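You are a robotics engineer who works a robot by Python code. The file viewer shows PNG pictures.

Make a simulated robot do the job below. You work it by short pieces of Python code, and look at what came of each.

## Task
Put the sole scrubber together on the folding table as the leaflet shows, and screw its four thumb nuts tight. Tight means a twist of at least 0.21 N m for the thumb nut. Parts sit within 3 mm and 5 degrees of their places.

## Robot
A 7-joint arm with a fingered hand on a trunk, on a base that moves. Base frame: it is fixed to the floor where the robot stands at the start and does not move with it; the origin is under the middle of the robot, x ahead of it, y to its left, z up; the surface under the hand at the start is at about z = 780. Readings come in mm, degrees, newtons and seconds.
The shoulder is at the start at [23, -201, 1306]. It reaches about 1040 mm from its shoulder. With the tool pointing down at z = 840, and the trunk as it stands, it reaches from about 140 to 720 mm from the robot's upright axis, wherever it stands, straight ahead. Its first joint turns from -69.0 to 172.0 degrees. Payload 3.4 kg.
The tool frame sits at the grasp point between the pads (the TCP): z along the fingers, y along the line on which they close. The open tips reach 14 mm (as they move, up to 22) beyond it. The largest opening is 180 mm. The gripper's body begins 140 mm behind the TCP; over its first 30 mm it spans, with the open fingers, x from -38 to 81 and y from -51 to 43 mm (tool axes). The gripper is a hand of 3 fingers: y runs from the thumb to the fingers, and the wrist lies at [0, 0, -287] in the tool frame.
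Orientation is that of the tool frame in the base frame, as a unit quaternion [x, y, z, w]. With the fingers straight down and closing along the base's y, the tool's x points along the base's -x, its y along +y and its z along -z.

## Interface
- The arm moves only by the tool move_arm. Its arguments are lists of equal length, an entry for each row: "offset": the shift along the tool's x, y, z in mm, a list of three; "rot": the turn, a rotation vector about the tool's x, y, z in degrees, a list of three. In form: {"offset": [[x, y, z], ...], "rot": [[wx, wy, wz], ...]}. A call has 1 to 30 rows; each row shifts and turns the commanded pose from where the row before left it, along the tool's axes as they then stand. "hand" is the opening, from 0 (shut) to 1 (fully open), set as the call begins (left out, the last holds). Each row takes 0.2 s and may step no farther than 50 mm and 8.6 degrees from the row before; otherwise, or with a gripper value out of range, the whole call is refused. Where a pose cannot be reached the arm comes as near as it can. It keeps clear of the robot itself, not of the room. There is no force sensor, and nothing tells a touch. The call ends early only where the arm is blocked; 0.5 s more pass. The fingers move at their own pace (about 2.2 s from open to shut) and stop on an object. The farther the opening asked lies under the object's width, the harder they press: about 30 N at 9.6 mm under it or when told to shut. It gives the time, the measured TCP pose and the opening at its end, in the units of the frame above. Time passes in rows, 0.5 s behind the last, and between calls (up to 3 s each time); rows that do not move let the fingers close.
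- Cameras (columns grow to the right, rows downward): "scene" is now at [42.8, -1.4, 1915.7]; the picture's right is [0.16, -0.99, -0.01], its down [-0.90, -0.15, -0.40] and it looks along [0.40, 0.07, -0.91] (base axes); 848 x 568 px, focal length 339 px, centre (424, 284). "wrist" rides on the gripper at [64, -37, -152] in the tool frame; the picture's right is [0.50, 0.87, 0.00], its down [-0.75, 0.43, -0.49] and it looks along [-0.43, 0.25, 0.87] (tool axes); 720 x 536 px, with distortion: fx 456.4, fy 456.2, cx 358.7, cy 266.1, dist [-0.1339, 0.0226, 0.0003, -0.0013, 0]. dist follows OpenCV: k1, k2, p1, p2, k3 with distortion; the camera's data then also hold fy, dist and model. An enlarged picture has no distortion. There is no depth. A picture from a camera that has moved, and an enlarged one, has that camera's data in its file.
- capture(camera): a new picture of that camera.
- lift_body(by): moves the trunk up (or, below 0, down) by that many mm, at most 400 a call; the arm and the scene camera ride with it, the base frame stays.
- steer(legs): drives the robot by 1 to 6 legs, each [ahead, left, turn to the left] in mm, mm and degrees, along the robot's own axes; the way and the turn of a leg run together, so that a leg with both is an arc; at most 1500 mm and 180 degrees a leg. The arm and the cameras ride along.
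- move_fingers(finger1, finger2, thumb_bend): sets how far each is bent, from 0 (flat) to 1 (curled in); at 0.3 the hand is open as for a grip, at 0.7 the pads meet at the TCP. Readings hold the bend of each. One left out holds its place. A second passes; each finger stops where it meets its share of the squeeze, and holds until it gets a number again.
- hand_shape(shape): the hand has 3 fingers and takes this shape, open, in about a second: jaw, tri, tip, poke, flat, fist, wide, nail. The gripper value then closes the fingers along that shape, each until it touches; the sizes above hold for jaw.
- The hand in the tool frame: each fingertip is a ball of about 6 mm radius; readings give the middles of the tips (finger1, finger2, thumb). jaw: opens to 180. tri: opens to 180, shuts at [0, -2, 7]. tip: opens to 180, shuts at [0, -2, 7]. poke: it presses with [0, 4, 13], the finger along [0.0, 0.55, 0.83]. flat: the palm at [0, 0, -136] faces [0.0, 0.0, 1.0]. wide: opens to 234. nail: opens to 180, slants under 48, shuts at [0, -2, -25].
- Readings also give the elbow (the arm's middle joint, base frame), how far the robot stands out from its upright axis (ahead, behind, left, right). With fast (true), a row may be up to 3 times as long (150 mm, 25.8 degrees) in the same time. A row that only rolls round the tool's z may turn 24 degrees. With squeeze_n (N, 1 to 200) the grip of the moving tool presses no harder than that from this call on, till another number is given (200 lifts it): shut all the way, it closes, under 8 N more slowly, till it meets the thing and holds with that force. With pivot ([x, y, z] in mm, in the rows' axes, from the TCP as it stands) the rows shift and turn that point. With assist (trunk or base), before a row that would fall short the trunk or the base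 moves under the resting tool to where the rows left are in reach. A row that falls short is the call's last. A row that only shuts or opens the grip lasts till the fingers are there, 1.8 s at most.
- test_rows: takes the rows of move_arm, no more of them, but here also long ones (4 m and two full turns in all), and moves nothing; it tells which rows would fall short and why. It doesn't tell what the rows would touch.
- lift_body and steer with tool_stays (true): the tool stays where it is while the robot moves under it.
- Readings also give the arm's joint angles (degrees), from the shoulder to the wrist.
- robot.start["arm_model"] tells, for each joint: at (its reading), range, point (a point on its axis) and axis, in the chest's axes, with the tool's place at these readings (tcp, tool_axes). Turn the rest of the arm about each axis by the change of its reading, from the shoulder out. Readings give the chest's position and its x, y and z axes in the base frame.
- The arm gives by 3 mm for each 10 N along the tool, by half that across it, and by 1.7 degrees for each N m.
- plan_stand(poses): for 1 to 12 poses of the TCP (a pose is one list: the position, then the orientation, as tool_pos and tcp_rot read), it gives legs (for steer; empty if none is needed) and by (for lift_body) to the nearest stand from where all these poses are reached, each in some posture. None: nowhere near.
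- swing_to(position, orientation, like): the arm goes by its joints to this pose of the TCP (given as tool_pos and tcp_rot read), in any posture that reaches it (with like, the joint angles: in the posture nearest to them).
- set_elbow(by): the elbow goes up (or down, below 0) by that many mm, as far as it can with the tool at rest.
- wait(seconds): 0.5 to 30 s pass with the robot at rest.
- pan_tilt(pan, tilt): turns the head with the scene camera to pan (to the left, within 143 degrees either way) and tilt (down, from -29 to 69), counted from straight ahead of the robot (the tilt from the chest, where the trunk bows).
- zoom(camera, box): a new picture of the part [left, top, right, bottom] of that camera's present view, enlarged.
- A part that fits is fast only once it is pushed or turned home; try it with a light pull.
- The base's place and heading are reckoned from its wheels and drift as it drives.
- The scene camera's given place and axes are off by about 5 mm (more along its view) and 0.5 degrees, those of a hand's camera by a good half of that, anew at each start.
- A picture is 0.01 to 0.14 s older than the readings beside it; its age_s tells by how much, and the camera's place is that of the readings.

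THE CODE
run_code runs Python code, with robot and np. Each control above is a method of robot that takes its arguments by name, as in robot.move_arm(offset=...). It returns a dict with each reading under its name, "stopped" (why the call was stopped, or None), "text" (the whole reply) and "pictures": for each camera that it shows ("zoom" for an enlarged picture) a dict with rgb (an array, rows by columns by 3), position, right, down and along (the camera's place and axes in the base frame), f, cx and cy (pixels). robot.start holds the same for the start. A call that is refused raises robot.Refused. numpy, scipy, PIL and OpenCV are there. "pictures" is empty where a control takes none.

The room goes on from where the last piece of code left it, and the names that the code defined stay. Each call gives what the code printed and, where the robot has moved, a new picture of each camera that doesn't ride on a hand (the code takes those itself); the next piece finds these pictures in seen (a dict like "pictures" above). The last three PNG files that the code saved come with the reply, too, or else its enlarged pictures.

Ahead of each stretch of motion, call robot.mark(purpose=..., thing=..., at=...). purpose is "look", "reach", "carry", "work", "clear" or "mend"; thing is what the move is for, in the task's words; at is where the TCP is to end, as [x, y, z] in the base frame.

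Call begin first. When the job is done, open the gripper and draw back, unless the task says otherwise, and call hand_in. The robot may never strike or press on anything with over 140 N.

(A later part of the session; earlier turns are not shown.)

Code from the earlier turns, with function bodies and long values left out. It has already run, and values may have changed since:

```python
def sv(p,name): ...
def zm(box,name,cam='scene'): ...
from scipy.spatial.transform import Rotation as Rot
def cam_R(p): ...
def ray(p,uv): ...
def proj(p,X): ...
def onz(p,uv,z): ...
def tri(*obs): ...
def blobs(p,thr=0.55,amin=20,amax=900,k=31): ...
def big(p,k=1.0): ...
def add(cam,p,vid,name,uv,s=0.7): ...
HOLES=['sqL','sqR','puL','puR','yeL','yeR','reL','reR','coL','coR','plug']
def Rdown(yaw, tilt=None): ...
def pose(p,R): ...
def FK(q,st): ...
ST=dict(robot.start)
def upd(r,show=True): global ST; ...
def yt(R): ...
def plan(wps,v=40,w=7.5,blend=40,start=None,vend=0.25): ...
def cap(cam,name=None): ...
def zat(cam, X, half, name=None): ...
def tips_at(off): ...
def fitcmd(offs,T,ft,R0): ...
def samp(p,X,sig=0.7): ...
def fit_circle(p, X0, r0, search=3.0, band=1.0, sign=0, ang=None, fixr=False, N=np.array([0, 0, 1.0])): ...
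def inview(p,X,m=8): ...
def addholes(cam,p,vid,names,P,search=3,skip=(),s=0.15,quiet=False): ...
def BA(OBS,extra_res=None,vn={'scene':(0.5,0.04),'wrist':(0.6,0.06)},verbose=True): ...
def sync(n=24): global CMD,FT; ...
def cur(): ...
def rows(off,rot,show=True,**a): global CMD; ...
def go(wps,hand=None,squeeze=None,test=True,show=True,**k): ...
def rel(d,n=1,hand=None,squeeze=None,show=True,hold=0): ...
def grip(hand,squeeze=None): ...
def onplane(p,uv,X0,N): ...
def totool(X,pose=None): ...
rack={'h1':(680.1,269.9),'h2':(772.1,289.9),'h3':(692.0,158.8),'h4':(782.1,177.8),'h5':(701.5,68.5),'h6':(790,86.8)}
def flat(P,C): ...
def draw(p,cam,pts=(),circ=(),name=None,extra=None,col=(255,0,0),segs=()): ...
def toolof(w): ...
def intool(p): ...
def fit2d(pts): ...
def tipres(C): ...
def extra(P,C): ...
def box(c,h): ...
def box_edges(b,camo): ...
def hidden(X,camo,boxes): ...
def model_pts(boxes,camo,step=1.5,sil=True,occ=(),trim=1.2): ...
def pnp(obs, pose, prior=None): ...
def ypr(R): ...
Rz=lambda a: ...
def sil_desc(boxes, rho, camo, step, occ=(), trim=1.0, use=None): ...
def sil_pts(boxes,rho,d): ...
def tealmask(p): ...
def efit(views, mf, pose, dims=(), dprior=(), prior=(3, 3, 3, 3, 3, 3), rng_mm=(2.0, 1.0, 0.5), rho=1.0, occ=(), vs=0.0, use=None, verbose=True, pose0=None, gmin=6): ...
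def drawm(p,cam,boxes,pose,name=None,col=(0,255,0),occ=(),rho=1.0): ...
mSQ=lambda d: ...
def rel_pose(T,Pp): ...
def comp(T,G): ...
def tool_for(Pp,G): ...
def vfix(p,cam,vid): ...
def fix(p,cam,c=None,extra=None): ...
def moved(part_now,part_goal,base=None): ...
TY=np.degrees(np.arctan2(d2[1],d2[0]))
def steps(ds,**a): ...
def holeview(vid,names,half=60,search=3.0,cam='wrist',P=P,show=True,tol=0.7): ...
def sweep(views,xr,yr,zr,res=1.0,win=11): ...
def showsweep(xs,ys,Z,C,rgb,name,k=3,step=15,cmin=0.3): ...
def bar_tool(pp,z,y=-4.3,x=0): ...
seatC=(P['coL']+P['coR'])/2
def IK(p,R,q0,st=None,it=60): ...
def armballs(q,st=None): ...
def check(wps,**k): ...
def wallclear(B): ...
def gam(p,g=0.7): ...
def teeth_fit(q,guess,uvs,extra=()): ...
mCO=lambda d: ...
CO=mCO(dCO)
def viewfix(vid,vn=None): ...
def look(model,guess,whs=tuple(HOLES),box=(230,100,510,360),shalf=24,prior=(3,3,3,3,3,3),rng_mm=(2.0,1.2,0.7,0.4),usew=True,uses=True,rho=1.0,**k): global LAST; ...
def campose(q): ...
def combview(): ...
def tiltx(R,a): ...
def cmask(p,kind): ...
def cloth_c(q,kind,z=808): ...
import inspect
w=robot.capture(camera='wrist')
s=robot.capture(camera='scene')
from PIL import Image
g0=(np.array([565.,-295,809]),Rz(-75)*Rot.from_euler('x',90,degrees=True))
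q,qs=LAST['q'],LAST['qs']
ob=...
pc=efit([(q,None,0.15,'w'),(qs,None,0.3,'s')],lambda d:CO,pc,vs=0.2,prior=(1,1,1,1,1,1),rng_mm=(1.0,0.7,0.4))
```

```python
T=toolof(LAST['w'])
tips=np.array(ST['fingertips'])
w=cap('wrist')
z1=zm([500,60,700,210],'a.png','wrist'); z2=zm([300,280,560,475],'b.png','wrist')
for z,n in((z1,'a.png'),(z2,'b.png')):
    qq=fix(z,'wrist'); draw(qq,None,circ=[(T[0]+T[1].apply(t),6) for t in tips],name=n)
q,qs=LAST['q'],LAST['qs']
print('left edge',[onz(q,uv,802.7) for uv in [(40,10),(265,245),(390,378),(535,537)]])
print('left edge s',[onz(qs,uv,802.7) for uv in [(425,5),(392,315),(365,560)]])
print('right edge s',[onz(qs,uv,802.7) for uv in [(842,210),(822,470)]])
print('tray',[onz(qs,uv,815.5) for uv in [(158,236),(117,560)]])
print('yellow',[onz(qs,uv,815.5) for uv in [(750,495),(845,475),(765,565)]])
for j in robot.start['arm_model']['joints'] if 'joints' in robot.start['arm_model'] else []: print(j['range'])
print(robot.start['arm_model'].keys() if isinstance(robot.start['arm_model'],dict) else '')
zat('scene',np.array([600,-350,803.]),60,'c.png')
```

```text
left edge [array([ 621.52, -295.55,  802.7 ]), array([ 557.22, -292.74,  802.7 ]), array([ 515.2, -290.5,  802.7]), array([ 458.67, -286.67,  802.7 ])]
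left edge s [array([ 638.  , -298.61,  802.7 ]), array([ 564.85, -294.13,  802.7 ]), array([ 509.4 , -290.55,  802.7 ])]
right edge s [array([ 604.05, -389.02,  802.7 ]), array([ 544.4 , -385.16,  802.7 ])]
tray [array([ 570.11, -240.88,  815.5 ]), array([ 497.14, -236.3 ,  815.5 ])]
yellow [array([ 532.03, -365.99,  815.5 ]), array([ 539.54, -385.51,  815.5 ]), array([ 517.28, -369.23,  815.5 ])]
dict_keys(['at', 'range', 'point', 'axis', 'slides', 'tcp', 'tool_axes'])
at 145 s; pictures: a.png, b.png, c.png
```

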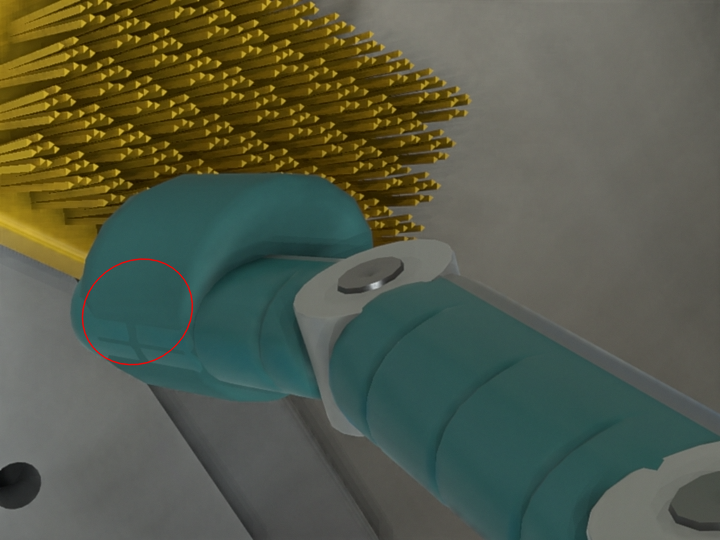

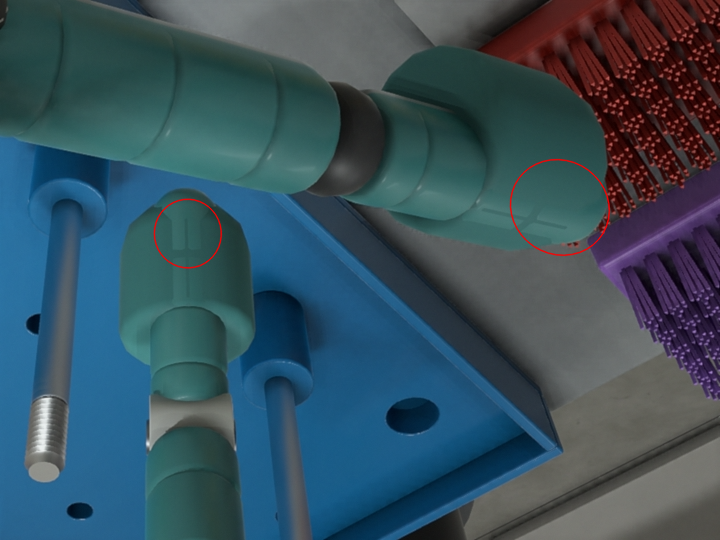

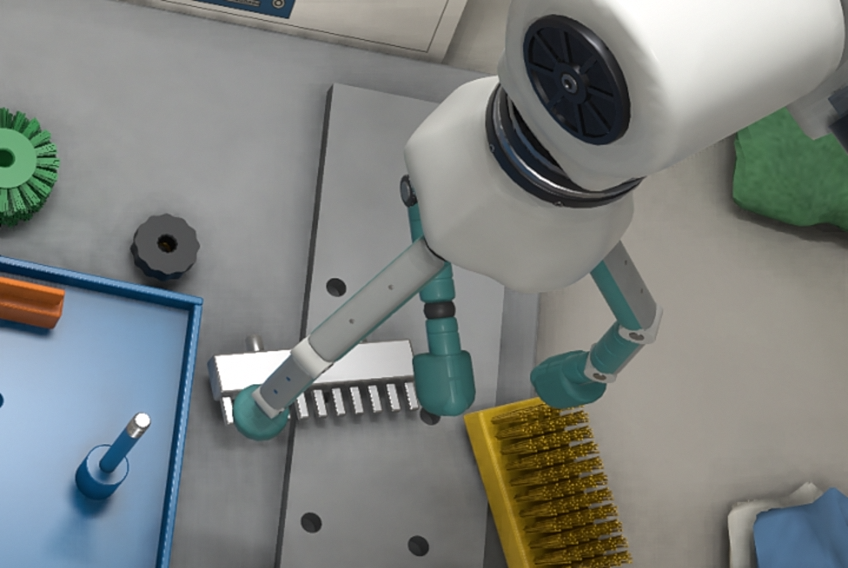

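```python
print(robot.start['arm_model']['range'])
pc=(np.array([554.63,-293.06,809.1]),Rz(-76.4)*Rot.from_euler('x',90,degrees=True))
Rg=Rz(TY-90)*Rot.from_euler('x',90,degrees=True); pg=(np.array([645,-345.3,809.1])-Rg.apply([0,0,12.5]),Rg)
# drag pose: f1,f2 on top face
def ftip(b): r=6+(0.7-b)*225; return np.array([r*0.866,r*0.5,7])
ft=ftip(0.64); print(ft)
def dragT(pp,dz):
    R=Rdown(ypr(pp[1]*Rot.from_euler('x',-90,degrees=True))[0]+180); X=pp[0]+pp[1].apply([22,6.37+6.5+dz,10.5]); return (X-R.apply([0,ft[1],7]),R)
D0=dragT(pc,0); D1=dragT(pg,0); print(D0[0],yt(D0[1]),D1[0],yt(D1[1]))
def pinchT(pp,lean,back=0,up=0):
    R=Rdown(ypr(pp[1]*Rot.from_euler('x',-90,degrees=True))[0]+180); ax=pp[1].apply([1,0,0])
    R=Rot.from_rotvec(ax*np.radians(lean))*R; X=pp[0]+pp[1].apply([0,0.5+up,13]); return (X-R.apply([0,31.2,7+back]),R)
T1=pinchT(pg,65); print(T1[0],T1[1].apply([0,0,1]))
G=rel_pose(T1,pg); Tf=tool_for((np.array(seatC) if len(seatC)==3 else seatC[0],Rz(TY-90)),G); print(Tf[0],Tf[1].apply([0,0,1]))
up=lambda T,z:(T[0]+[0,0,z],T[1])
check([D0,D1,up(pinchT(pg,30),25),T1])
check([D0,D1,up(pinchT(pg,30),25),T1,up(T1,130),up(Tf,130),Tf])
```

```text
[[-66.0, 170.0], [-23.0, 147.0], [-147.0, 147.0], [2.0, 144.0], [-164.0, 164.0], [-115.0, 115.0], [-172.0, 172.0]]
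[16.89  9.75  7.  ]
[ 559.07 -314.62  828.97] (103.6, [0.0, 0.0, 0.0]) [ 655.31 -368.01  828.97] (86.31, [0.0, 0.0, 0.0])
[ 651.33 -345.71  840.84] [ 0.9  -0.06 -0.42]
[ 352.48 -111.19  812.63] [-0.42  0.03 -0.91]
rows 15 q end [ -22.   30.    9.  115. -164.   29.   17.] err 0.3 clear {'right': (79, 'elbow'), 'left': (678, 'upper'), 'far': (234, 'wrist'), 'table': (90, 'hand')} | every row is in reach
rows 32 q end [  33.   41.  -59.  112. -109.  104.   65.] err 0.2 clear {'right': (79, 'elbow'), 'left': (519, 'wrist'), 'far': (234, 'wrist'), 'table': (105, 'hand')} | every row is in reach
at 145 s; pictures: scene
```

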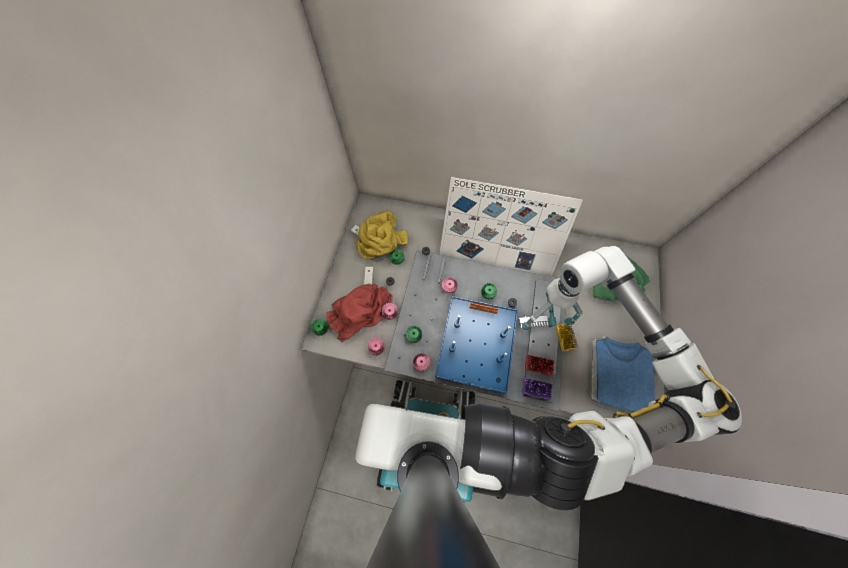

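```python
robot.mark(purpose='mend',thing='grey comb',at=[656,-368,828])
upd(robot.move_fingers(finger1=0.64,finger2=0.64))
off=np.array([1.5,-1.5,0.3])
go([(D0[0]+off+[0,0,1.5],D0[1])],v=30)
look(None,pc,whs=tuple(rack),box=(200,120,520,360),shalf=24)
print(toolof(LAST['w'])[0]); cap('wrist','c.png')
```

```text
t 146.8 stop None pos [544.6, -304.0, 905.2] yaw/tilt (105.21, [0.0, 0.0, 0.0]) gap 49.9 bend [0.64, 0.64, 1.0] 
  tips [[17.5, 9.7, 7.2], [-16.6, 10.2, 7.1], [-0.4, 53.8, -38.3]] 
  q [42.1, 64.0, -46.3, 108.9, -109.2, 94.5, 21.0] elb [277.2, -534.9, 1179.6] base [109.6, -2.3, -0.2] chest [118.9, -7.4, 1306.1]
t 148.2 stop None pos [559.7, -316.1, 832.2] yaw/tilt (103.9, [0.05, 0.25, 0.0]) gap 49.9 bend [0.64, 0.64, 1.0] 
  tips [[17.5, 9.7, 7.2], [-16.6, 10.2, 7.1], [-0.4, 53.8, -38.3]] 
  q [37.8, 61.1, -48.9, 101.0, -113.8, 87.2, 17.7] elb [278.1, -525.4, 1153.5] base [109.6, -2.3, -0.2] chest [118.7, -7.2, 1306.1]
  cmd [ 560.57 -316.12  830.77] (103.6, [0.0, 0.0, 0.0]) meas-cmd [-0.87  0.02  1.43] [0.05 0.25 0.3 ]
w16 ['h2', 'h5', 'h6'] [-0.07 -0.41 -0.93 -0.02  0.01 -0.03] maxres 0.1
s16 17 [ 0.07 -0.1   0.4  -0.01  0.01 -0.01] maxres 0.7
[ 558.71 -314.37  831.67]
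at 148 s; pictures: scene, a.png, b.png, c.png
```

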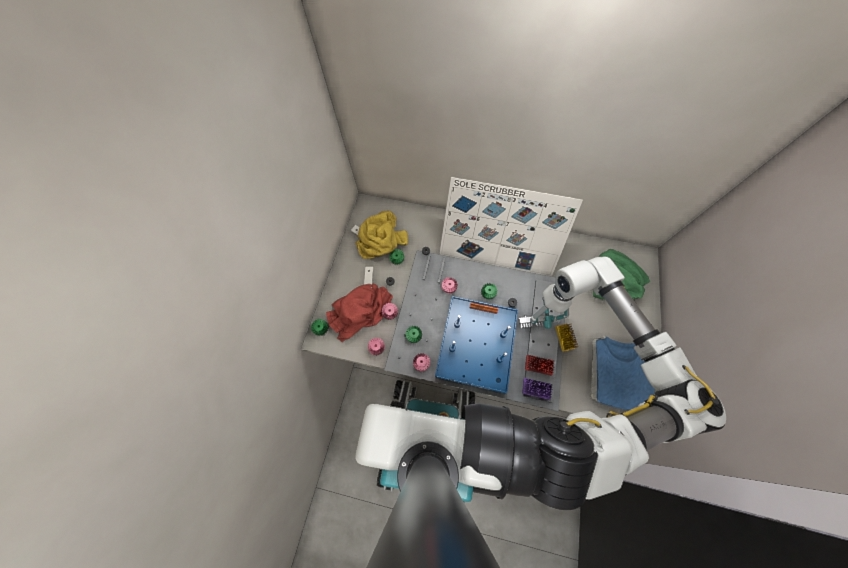

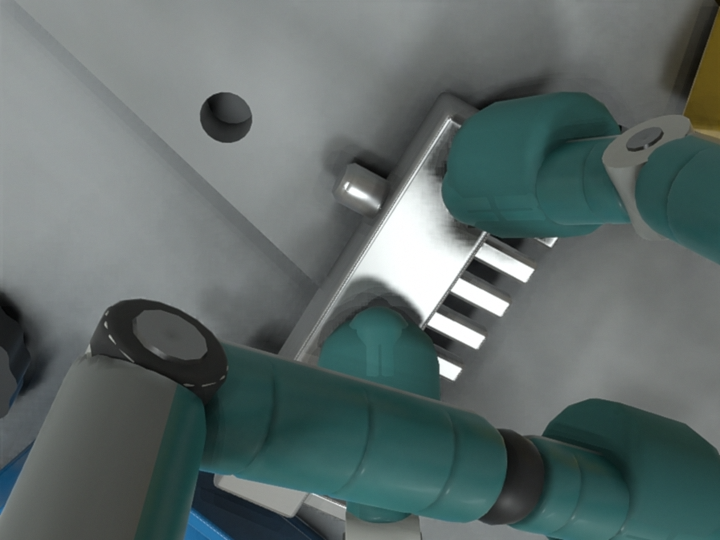

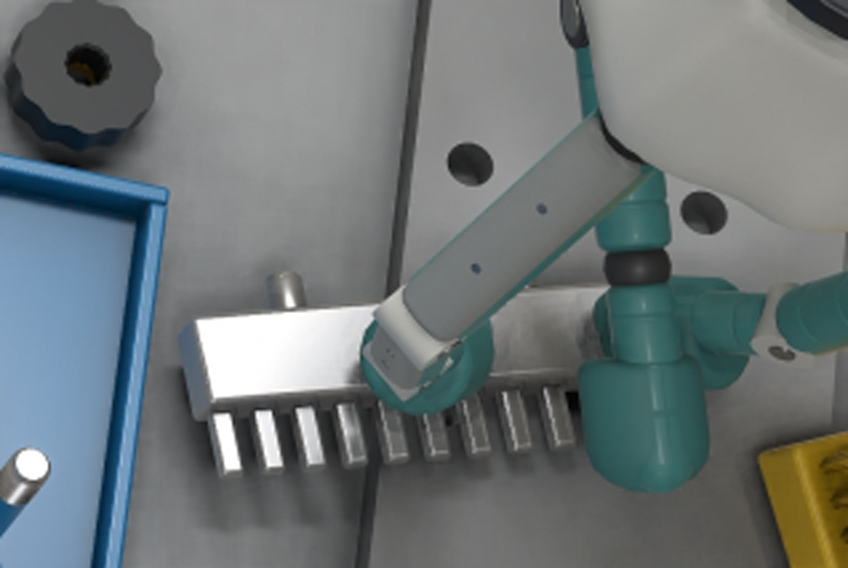

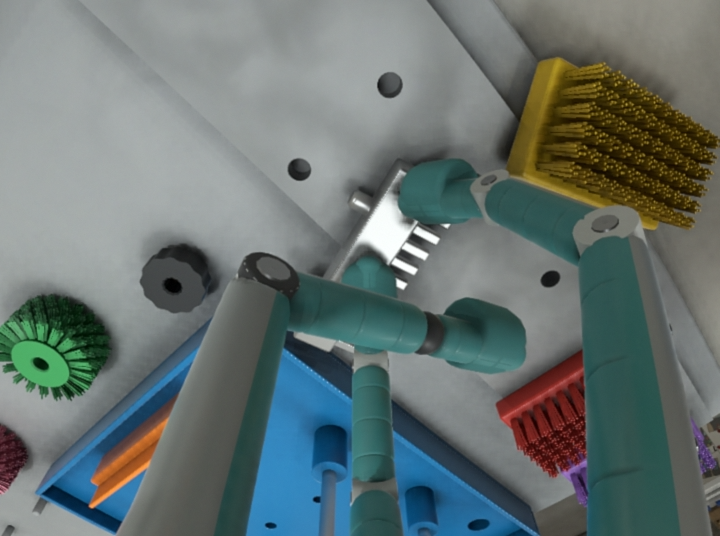

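```python
rel([0,0,-3.5],1)
z=CMD[0][2]
go([(np.r_[(D1[0]+off)[:2],z],D1[1])],v=14,w=4)
look(None,pg,whs=tuple(rack),box=(200,120,520,360),shalf=30)
print(toolof(LAST['w'])[0]); cap('wrist','c.png')
drawm(LAST['q'],None,CO,pg,'a.png');drawm(LAST['qs'],None,CO,pg,'b.png')
```

```text
t 148.8 stop None pos [559.4, -315.6, 831.7] yaw/tilt (103.9, [-0.11, 0.23, 0.0]) gap 49.9 bend [0.64, 0.64, 1.0] 
  tips [[17.9, 9.6, 6.5], [-16.6, 10.2, 7.1], [-0.4, 53.8, -38.3]] 
  q [37.8, 61.0, -48.9, 100.9, -114.0, 87.2, 17.7] elb [278.1, -525.4, 1153.5] base [109.6, -2.3, -0.2] chest [116.2, -6.2, 1306.5]
  cmd [ 560.57 -316.12  827.27] (103.6, [0.0, 0.0, 0.0]) meas-cmd [-1.17  0.52  4.43] [-0.11  0.23  0.3 ]
t 151.4 stop None pos [656.2, -368.5, 827.2] yaw/tilt (86.68, [0.09, 0.4, 0.0]) gap 50.0 bend [0.64, 0.64, 1.0] 
  tips [[16.9, 9.8, 7.7], [-16.6, 10.2, 7.1], [-0.4, 53.8, -38.3]] 
  q [44.9, 53.4, -47.1, 78.9, -115.6, 88.4, 19.2] elb [322.9, -494.4, 1143.3] base [109.6, -2.3, -0.2] chest [117.9, -7.3, 1305.7]
  cmd [ 656.81 -369.51  827.27] (86.31, [0.0, 0.0, 0.0]) meas-cmd [-0.61  1.01 -0.07] [0.09 0.4  0.37]
w17 ['h3', 'h4', 'h6'] [ 0.26  0.16 -0.65  0.   -0.02  0.02] maxres 0.3
s17 18 [-0.15 -0.16  0.14 -0.   -0.   -0.02] maxres 3.1
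[ 655.84 -368.15  827.13]
at 151 s; pictures: scene, c.png, a.png, b.png
```

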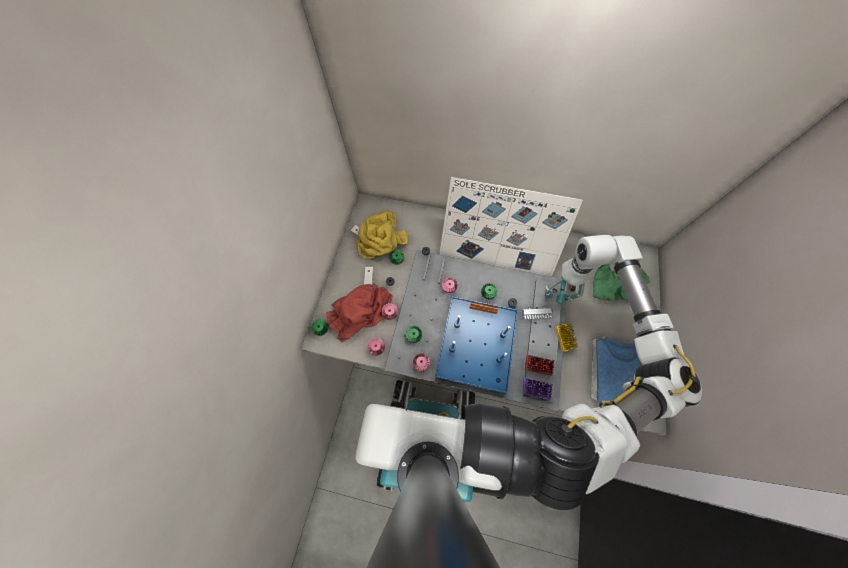

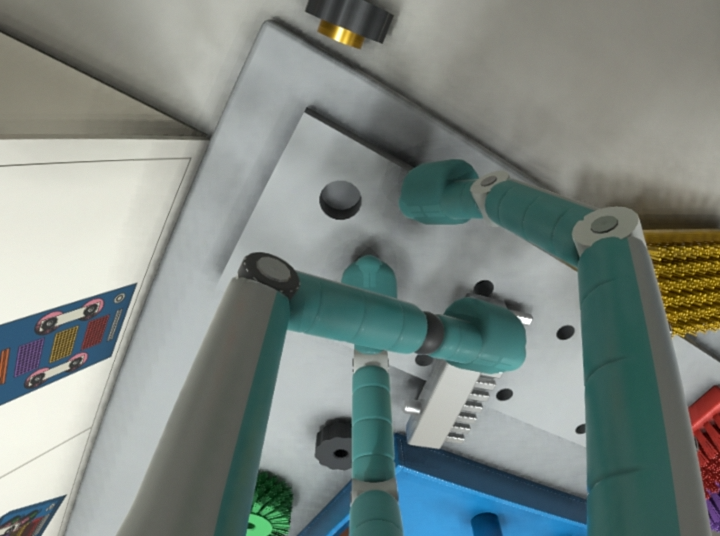

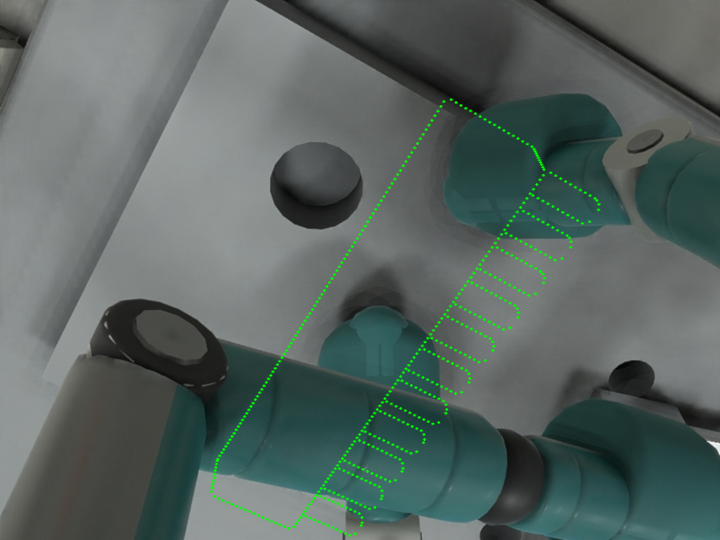

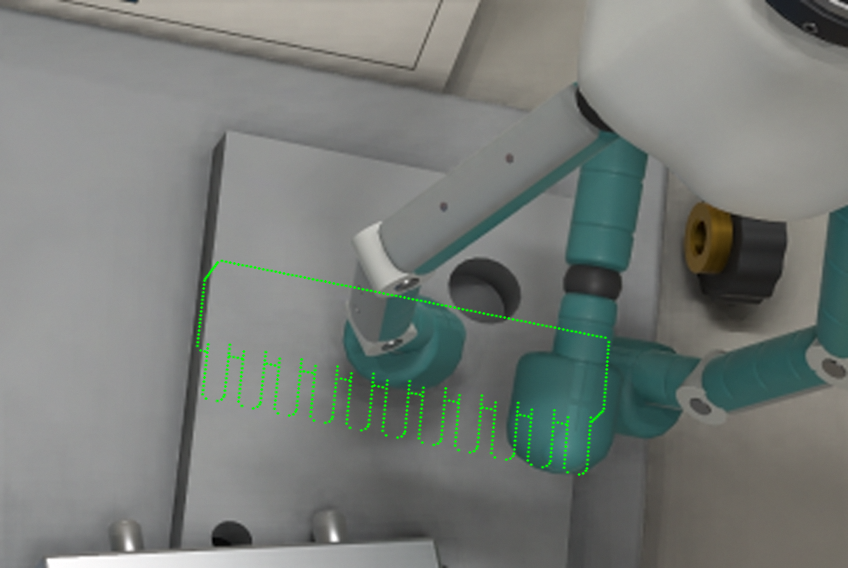

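```python
g=(np.array([590,-305,809.1]),Rz(-78)*Rot.from_euler('x',90,degrees=True))
look(None,g,whs=tuple(rack),box=(370,270,610,470),shalf=30)
drawm(LAST['qs'],None,CO,g,'b.png')
qs=LAST['qs']
```

```text
w18 ['h3', 'h4', 'h6'] [ 0.26  0.16 -0.65  0.   -0.02  0.02] maxres 0.3
s18 18 [-0.15 -0.17  0.14 -0.   -0.   -0.02] maxres 3.1
at 151 s; pictures: a.png, b.png
```

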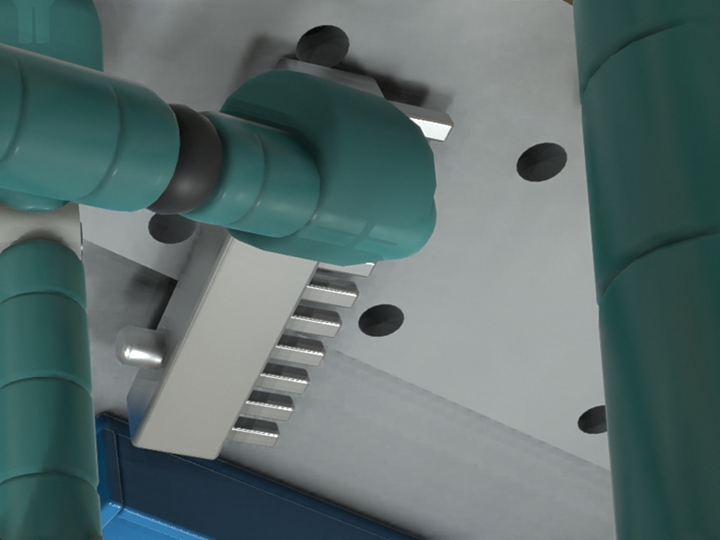

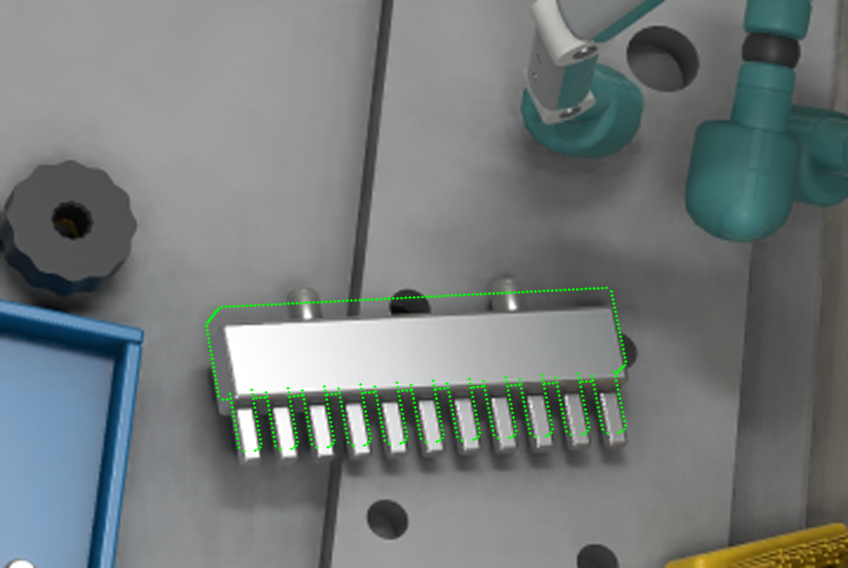

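```python
q,qs=LAST['q'],LAST['qs']
ob=[(qs,None,[-47.4,6.37,0.5],(225,325),2),(qs,None,[-47.4,6.37,19.5],(235,395),2),(qs,None,[47.4,6.37,0.5],(612,305),2),(qs,None,[47.4,6.37,19.5],(626,374),2),(qs,None,[44.05,1.89,34.6],(617,443),2),(qs,None,[-44.05,1.89,34.6],(251,457),2),
(q,None,[-47.4,6.37,0.5],(135,445),3),(q,None,[-47.4,6.37,19.5],(216,458),3),(q,None,[44.05,1.89,34.6],(448,133),3),(q,None,[-44.05,1.89,34.6],(275,441),3)]
pc=pnp(ob,g,prior=np.array([10,10,0.3,0.3,0.3,10])); print(pc[0],pc[1].as_matrix())
drawm(q,None,CO,pc,'a.png');drawm(qs,None,CO,pc,'b.png')
for x in(-48,48): print(pc[0]+pc[1].apply([x,0,13]))
# yellow brush
zs=zat('scene',np.array([490,-395,820.]),30,'c.png'); qy=vfix(zs,'scene',LAST['sv'])
```

```text
pnp res [-1.9 -1.9 -0.5  0.4 -0.7 -1.2 -0.   1.6  0.6  0.2  1.1  1.9 -1.6 -0.7 -1.2 -0.5  0.4 -0.3  1.  -0.1 -0.4 -0.   1.   0.6  0.2 -0. ]
[ 586.27 -305.29  809.41] [[ 0.21  0.   -0.98]
 [-0.98 -0.   -0.21]
 [-0.    1.    0.  ]]
[ 563.64 -261.01  809.57]
[ 583.47 -354.94  809.26]
at 151 s; pictures: a.png, b.png, c.png
```

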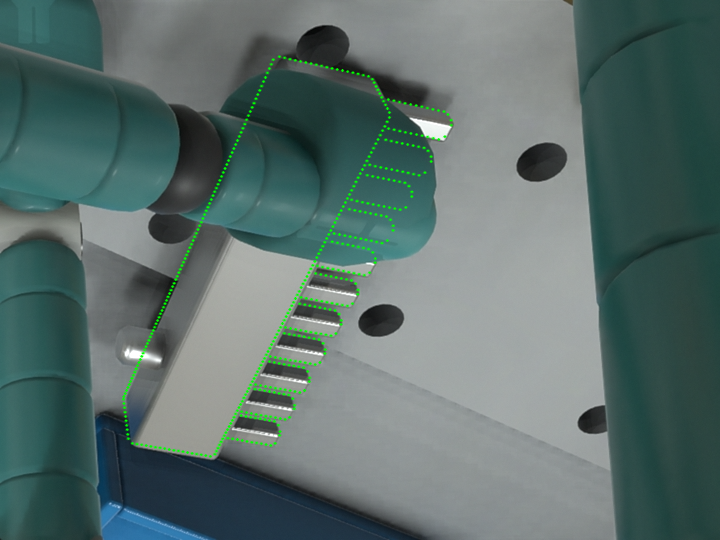

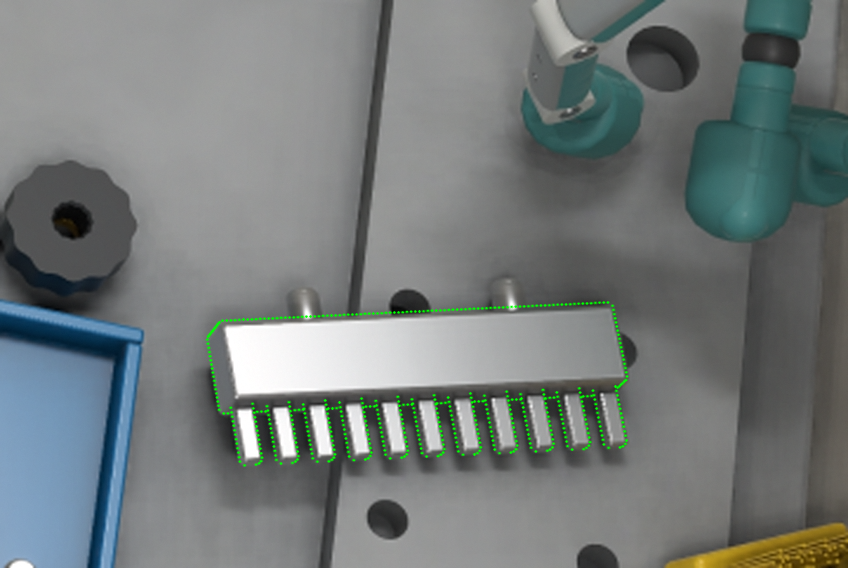

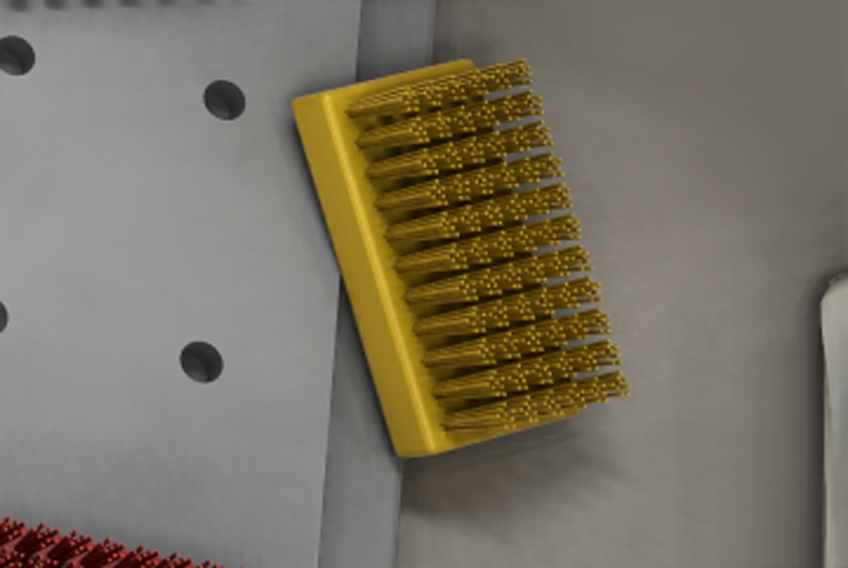

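```python
pc=(np.array([586.3,-305.3,809.1]),Rz(-78)*Rot.from_euler('x',90,degrees=True))
def lieT(pp,z):
    R=Rdown(ypr(pp[1]*Rot.from_euler('x',-90,degrees=True))[0]+180); X=pp[0]+pp[1].apply([0,0,24.5]); return (np.r_[X[:2],z]+[1.2,-1.3,0],R)
L0=lieT(pc,850); print(L0[0],yt(L0[1]))
robot.mark(purpose='reach',thing='grey comb',at=[563,-312,819])
go([(CMD[0]+[-15,8,28],CMD[1]),(L0[0]+[0,0,6],L0[1])],hand=0.36,squeeze=10,v=18,blend=15)
cap('wrist','a.png'); zat('scene',pc[0],40,'b.png')
```

```text
[ 563.54 -311.69  850.  ] (102.0, [0.0, 0.0, 0.0])
t 153.8 stop None pos [564.3, -311.2, 855.4] yaw/tilt (101.86, [-0.25, 0.06, 0.0]) gap 64.1 bend [0.56, 0.56, 0.56] 
  tips [[33.2, 19.7, 8.2], [-32.9, 20.1, 7.2], [-0.1, -37.9, 7.2]] 
  q [40.0, 61.1, -48.3, 102.4, -113.1, 90.0, 20.9] elb [283.1, -526.3, 1157.9] base [109.5, -2.3, -0.2] chest [118.8, -7.1, 1306.2]
  cmd [ 563.54 -311.69  856.  ] (102.0, [0.0, 0.0, 0.0]) meas-cmd [ 0.76  0.49 -0.6 ] [-0.25  0.06 -0.14]
at 154 s; pictures: scene, a.png, b.png
```

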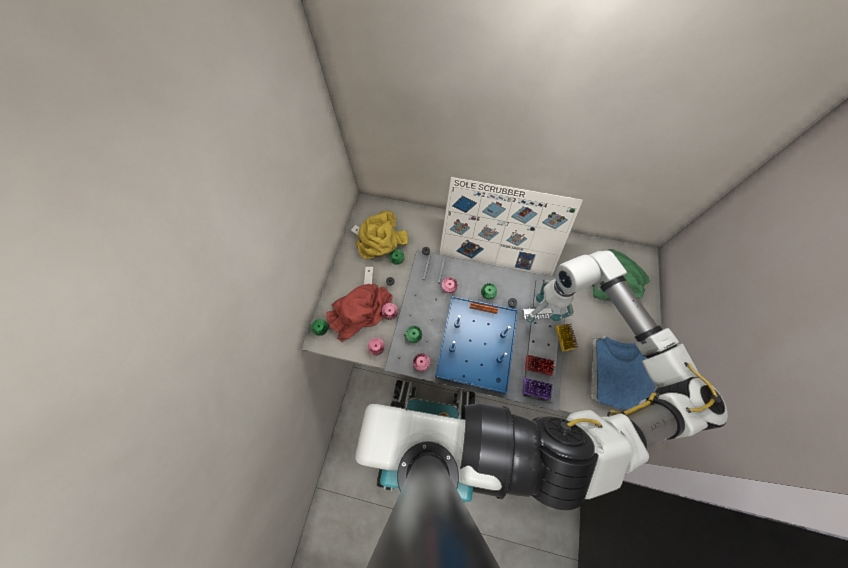

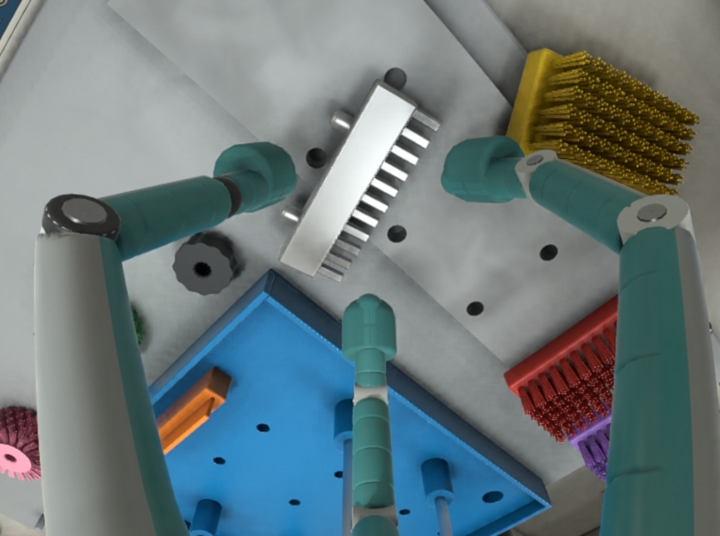

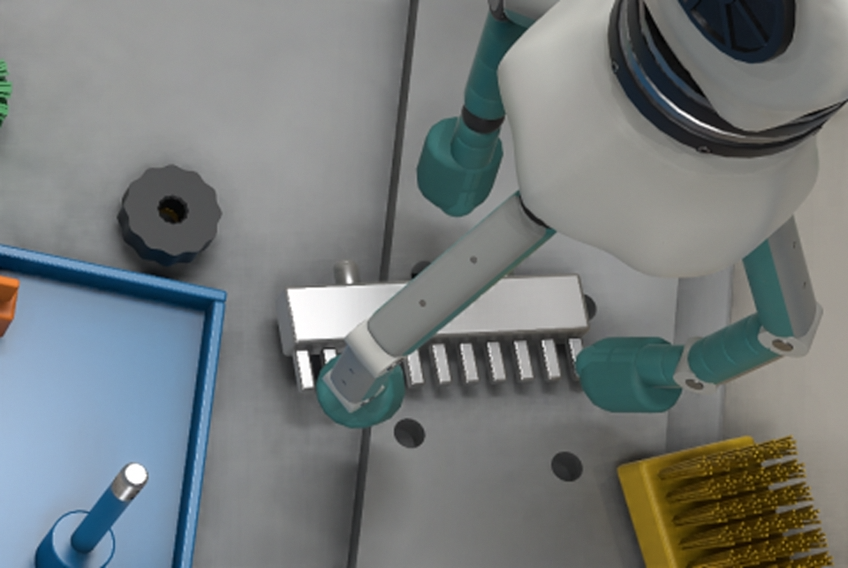

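```python
go([(np.array([561.8,-312.1,818.6]),CMD[1])],v=20)
grip(0.0,10)
cap('wrist','c.png')
robot.mark(purpose='carry',thing='grey comb',at=[634,-345,819])
rel([0,0,7],1)
cap('wrist','a.png'); zat('scene',pc[0],40,'b.png')
```

```text
t 155.0 stop None pos [560.7, -310.7, 818.5] yaw/tilt (101.77, [-0.18, 0.14, 0.0]) gap 64.1 bend [0.56, 0.56, 0.56] 
  tips [[32.6, 18.6, 7.3], [-32.9, 20.1, 7.2], [-0.1, -37.9, 7.2]] 
  q [37.4, 60.0, -49.7, 100.2, -115.3, 86.2, 20.2] elb [276.3, -522.2, 1149.2] base [109.6, -2.3, -0.2] chest [118.7, -7.0, 1306.2]
  cmd [ 561.8 -312.1  818.6] (102.0, [0.0, 0.0, 0.0]) meas-cmd [-1.1  1.4 -0.1] [-0.18  0.14 -0.23]
t 156.5 stop None pos [561.2, -311.3, 817.2] yaw/tilt (101.86, [-0.18, 0.14, 0.0]) gap 44.2 bend [0.62, 0.61, 0.6] 
  tips [[21.0, 14.0, 6.9], [-23.8, 14.2, 7.4], [0.1, -29.0, 7.0]] 
  q [37.3, 60.0, -49.7, 100.2, -115.3, 86.2, 20.2] elb [278.0, -520.7, 1145.7] base [109.5, -2.3, -0.2] chest [118.7, -6.8, 1306.2]
  cmd [ 561.8 -312.1  818.6] (102.0, [0.0, 0.0, 0.0]) meas-cmd [-0.6  0.8 -1.4] [-0.18  0.14 -0.14]
t 157.3 stop None pos [561.4, -311.3, 825.2] yaw/tilt (101.77, [-0.18, 0.14, 0.0]) gap 40.6 bend [0.64, 0.64, 0.59] 
  tips [[16.0, 10.0, 6.2], [-15.2, 10.3, 7.0], [0.2, -30.0, 7.0]] 
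  q [37.7, 60.3, -49.4, 100.7, -114.9, 86.8, 20.3] elb [278.8, -522.7, 1150.0] base [109.6, -2.3, -0.2] chest [118.9, -7.0, 1306.2]
  cmd [ 561.8 -312.1  825.6] (102.0, [0.0, 0.0, 0.0]) meas-cmd [-0.4  0.8 -0.4] [-0.18  0.14 -0.23]
at 157 s; pictures: scene, c.png, a.png, b.png
```

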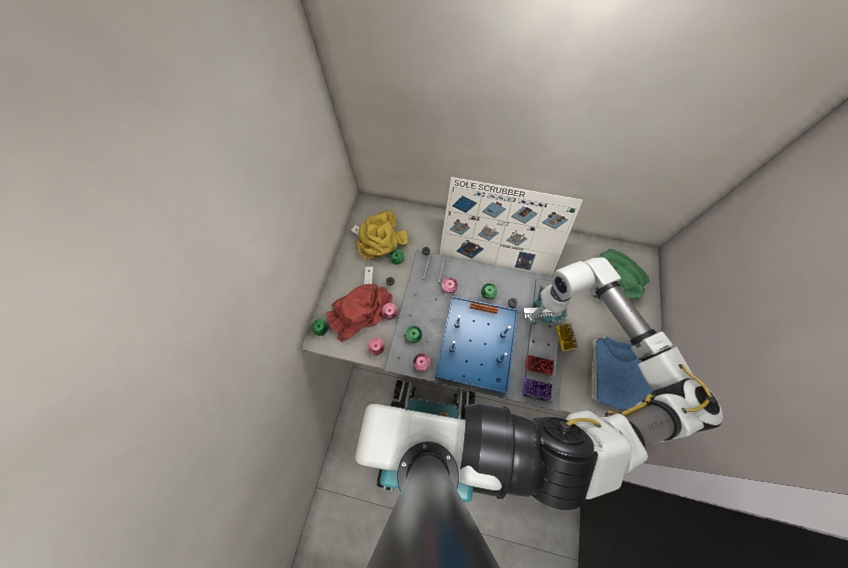

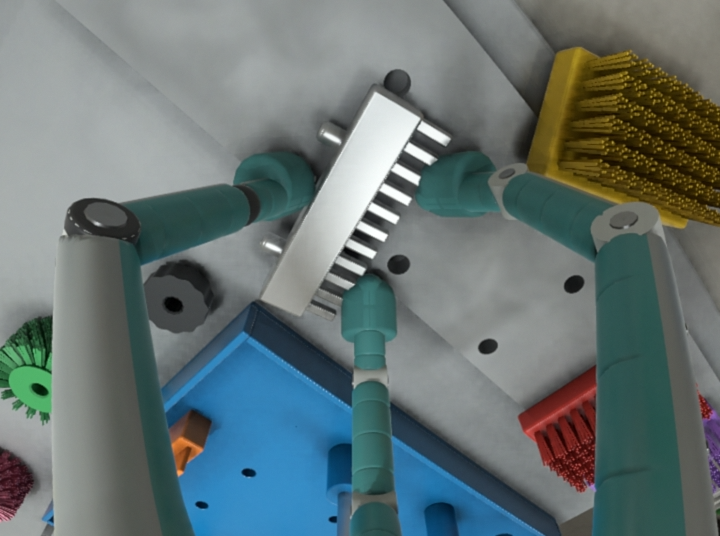

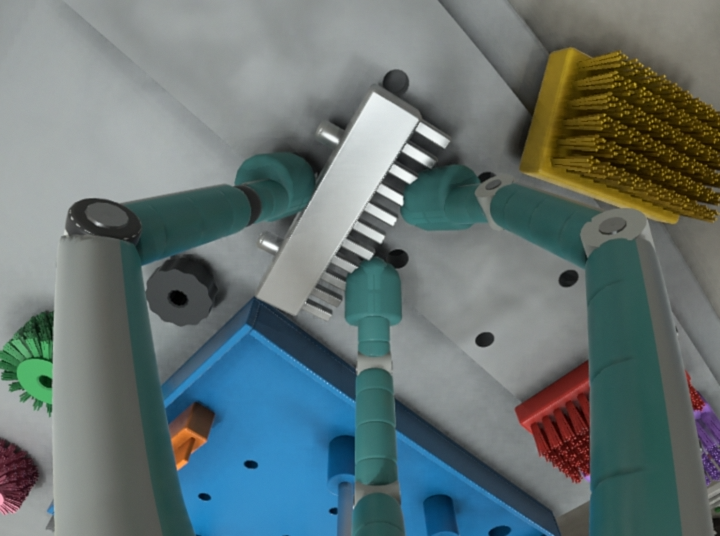

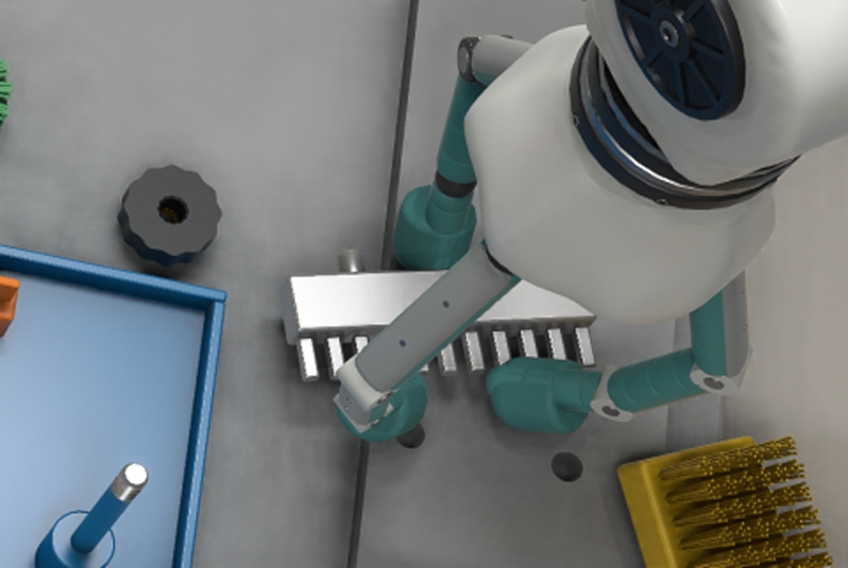

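```python
pg=(np.array([645,-344.3,809.1])-Rg.apply([0,0,12.5]),Rg)
Tn=moved((pc[0]+[1.5,0.3,7],pc[1]),(pg[0]+[0,0,7],pg[1])); print(Tn[0],yt(Tn[1]))
go([Tn,(Tn[0]+[0,0,-7],Tn[1])],v=25,blend=6)
robot.mark(purpose='clear',thing='grey comb',at=[620,-343,860])
grip(0.37)
rel([0,0,28],2)
look(None,pg,whs=tuple(rack),box=(230,90,510,300),shalf=30)
drawm(LAST['q'],None,CO,pg,'a.png');drawm(LAST['qs'],None,CO,pg,'b.png')
```

```text
[ 630.52 -344.91  825.6 ] (86.31, [0.0, 0.0, 0.0])
t 159.2 stop None pos [628.6, -344.7, 817.8] yaw/tilt (86.19, [-0.16, 0.01, 0.0]) gap 41.0 bend [0.66, 0.66, 0.59] 
  tips [[13.4, 11.6, 4.9], [-12.3, 12.3, 4.1], [0.2, -30.0, 7.0]] 
  q [41.7, 55.0, -47.7, 86.1, -116.0, 87.4, 25.4] elb [308.1, -502.6, 1138.7] base [109.6, -2.3, -0.2] chest [119.3, -7.1, 1306.2]
  cmd [ 630.52 -344.91  818.6 ] (86.31, [0.0, 0.0, 0.0]) meas-cmd [-1.92  0.21 -0.8 ] [-0.16  0.01 -0.12]
t 160.7 stop None pos [628.2, -344.7, 817.9] yaw/tilt (86.19, [0.0, 0.0, 0.0]) gap 66.9 bend [0.55, 0.56, 0.55] 
  tips [[34.6, 19.6, 7.4], [-34.0, 21.0, 7.3], [0.6, -40.6, 7.0]] 
  q [41.7, 55.0, -47.7, 86.0, -116.0, 87.4, 25.3] elb [308.1, -502.6, 1138.7] base [109.5, -2.3, -0.2] chest [119.2, -7.1, 1306.2]
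  cmd [ 630.52 -344.91  818.6 ] (86.31, [0.0, 0.0, 0.0]) meas-cmd [-2.32  0.21 -0.7 ] [ 0.   -0.   -0.12]
t 161.6 stop None pos [630.1, -344.6, 846.7] yaw/tilt (86.19, [0.0, 0.0, 0.0]) gap 67.3 bend [0.55, 0.55, 0.55] 
  tips [[34.6, 19.6, 7.4], [-34.0, 21.0, 7.3], [0.6, -40.6, 7.0]] 
  q [43.6, 55.9, -47.0, 87.8, -114.7, 90.2, 25.9] elb [309.7, -509.4, 1148.6] base [109.6, -2.3, -0.2] chest [119.2, -7.1, 1306.2]
  cmd [ 630.52 -344.91  846.6 ] (86.31, [0.0, 0.0, 0.0]) meas-cmd [-0.42  0.31  0.1 ] [ 0.   -0.   -0.12]
w19 ['h1', 'h3', 'h4', 'h5', 'h6'] [-0.24 -2.18  0.25 -0.07  0.08 -0.03] maxres 0.5
s19 19 [-0.15  0.06  0.08 -0.01  0.   -0.01] maxres 0.7
at 162 s; pictures: scene, a.png, b.png
```

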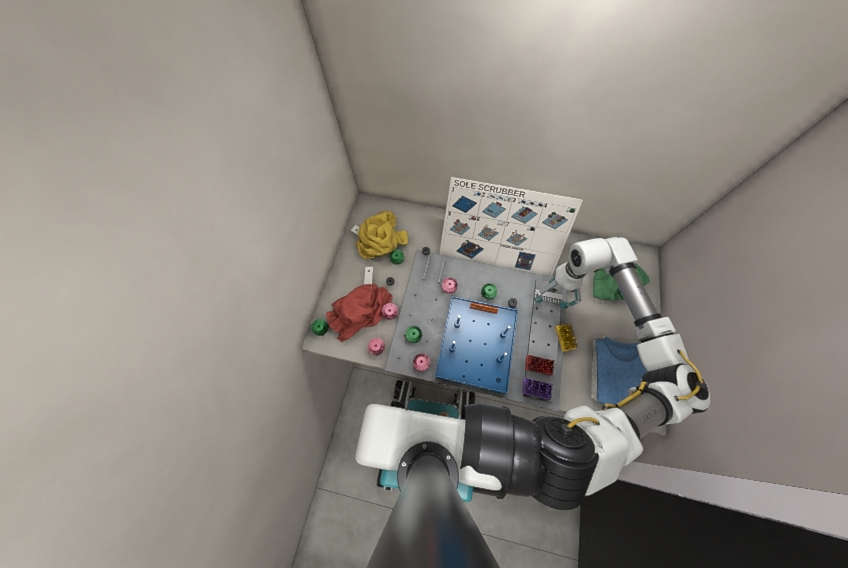

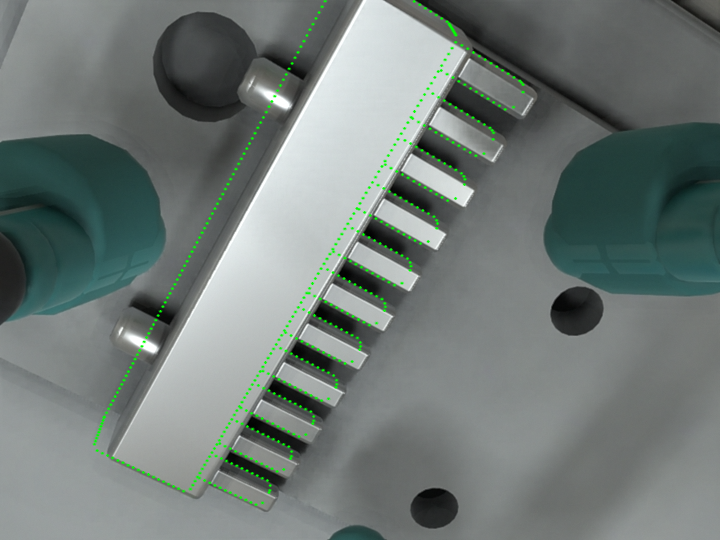

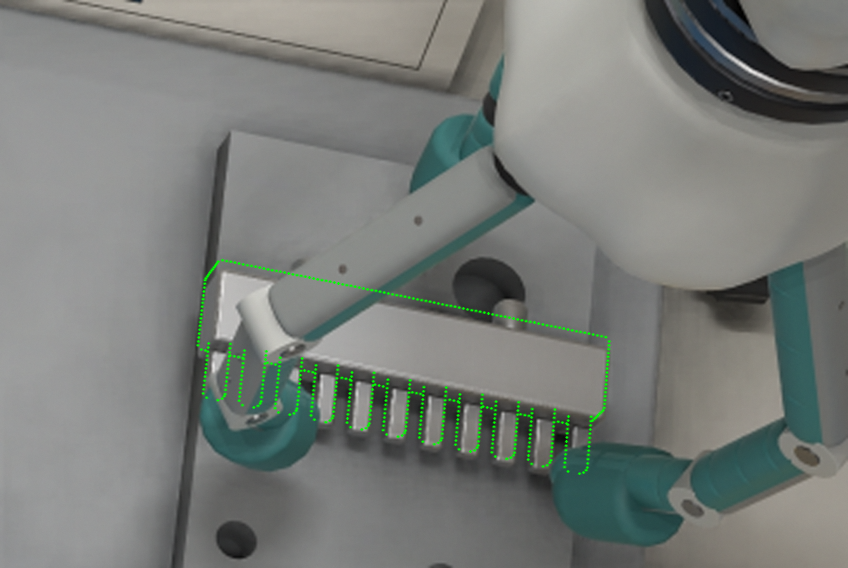

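```python
q,qs=LAST['q'],LAST['qs']
ob=[(qs,None,[-47.4,6.37,0.5],(221,271),2),(qs,None,[-47.4,6.37,19.5],(216,340),2),(qs,None,[47.4,6.37,0.5],(607,349),2),(qs,None,[47.4,6.37,19.5],(603,417),2),
(q,None,[-47.4,6.37,0.5],(113,459),3),(q,None,[-47.4,6.37,19.5],(198,497),3),(q,None,[47.4,6.37,19.5],(466,52),3),(q,None,[44.05,1.89,34.6],(526,106),3),(q,None,[-44.05,1.89,34.6],(271,503),3)]
pc=pnp(ob,pg,prior=np.array([10,10,0.3,0.3,0.3,10])); print(pc[0],pc[1].as_matrix())
pc=(np.r_[pc[0][:2],809.1],Rz(np.degrees(np.arctan2(*pc[1].apply([1,0,0])[[1,0]])))*Rot.from_euler('x',90,degrees=True))
LEAN=62
T1=pinchT(pc,LEAN); Tpre=pinchT(pc,LEAN,back=22,up=10); print(T1[0],Tpre[0])
robot.mark(purpose='reach',thing='grey comb',at=T1[0].round().tolist())
upd(robot.move_fingers(finger1=0.41,finger2=0.41,thumb_bend=1.0))
wp=[pinchT(pc,35,back=20,up=22),Tpre]
check(wp); go(wp,w=7,blend=15)
look(None,pc,whs=tuple(rack),box=(160,40,660,412),shalf=45)
drawm(LAST['q'],None,CO,pc,'a.png');drawm(LAST['qs'],None,CO,pc,'b.png')
```

```text
pnp res [-0.7 -0.5 -1.8 -0.2  0.1 -1.2 -0.3  0.  -1.5 -1.2  0.5  0.1  0.7 -2.2  1.8  0.2  2.4  0.5 -0.3  0.  -0.1  0.2 -0.2  0. ]
[ 654.87 -344.95  809.08] [[-0.06 -0.   -1.  ]
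 [-1.   -0.    0.06]
 [-0.    1.   -0.  ]]
[ 650.35 -344.68  840.43] [ 630.96 -343.52  860.76]
t 163.0 stop None pos [630.2, -344.6, 846.7] yaw/tilt (86.19, [0.0, 0.0, 0.0]) gap 58.9 bend [0.41, 0.41, 0.65] 
  tips [[62.1, 36.1, 6.7], [-62.2, 36.5, 6.8], [-0.9, -4.4, -1.5]] 
  q [43.6, 55.9, -47.0, 87.8, -114.7, 90.3, 25.9] elb [309.7, -509.4, 1148.6] base [109.6, -2.3, -0.2] chest [119.2, -7.1, 1306.2]
rows 11 q end [ -25.   36.   10.  121. -164.   36.   23.] err 0.3 clear {'right': (71, 'elbow'), 'left': (686, 'upper'), 'far': (252, 'wrist'), 'table': (118, 'hand')} | every row is in reach
t 167.3 stop None pos [630.5, -342.6, 859.3] yaw/tilt (86.41, [-3.81, -61.86, -0.0]) gap 63.8 bend [0.41, 0.41, 1.0] 
  tips [[62.1, 36.1, 6.7], [-62.2, 36.5, 6.8], [-0.5, 52.5, -38.2]] 
  q [-24.4, 35.0, 10.1, 121.1, -164.7, 36.5, 23.1] elb [32.7, -425.6, 1010.2] base [109.5, -2.3, -0.2] chest [115.8, -6.3, 1306.1]
  cmd [ 630.96 -343.52  860.76] (86.56, [-3.71, -61.89, -0.0]) meas-cmd [-0.46  0.92 -1.46] [ 0.05  0.02 -0.12]
w20 ['h3', 'h6'] [ 0.46 -1.11 -1.81 -0.06 -0.06 -0.05] maxres 0.3
s20 16 [-0.19  0.1   0.09 -0.01 -0.   -0.01] maxres 0.7
at 167 s; pictures: scene, a.png, b.png
```

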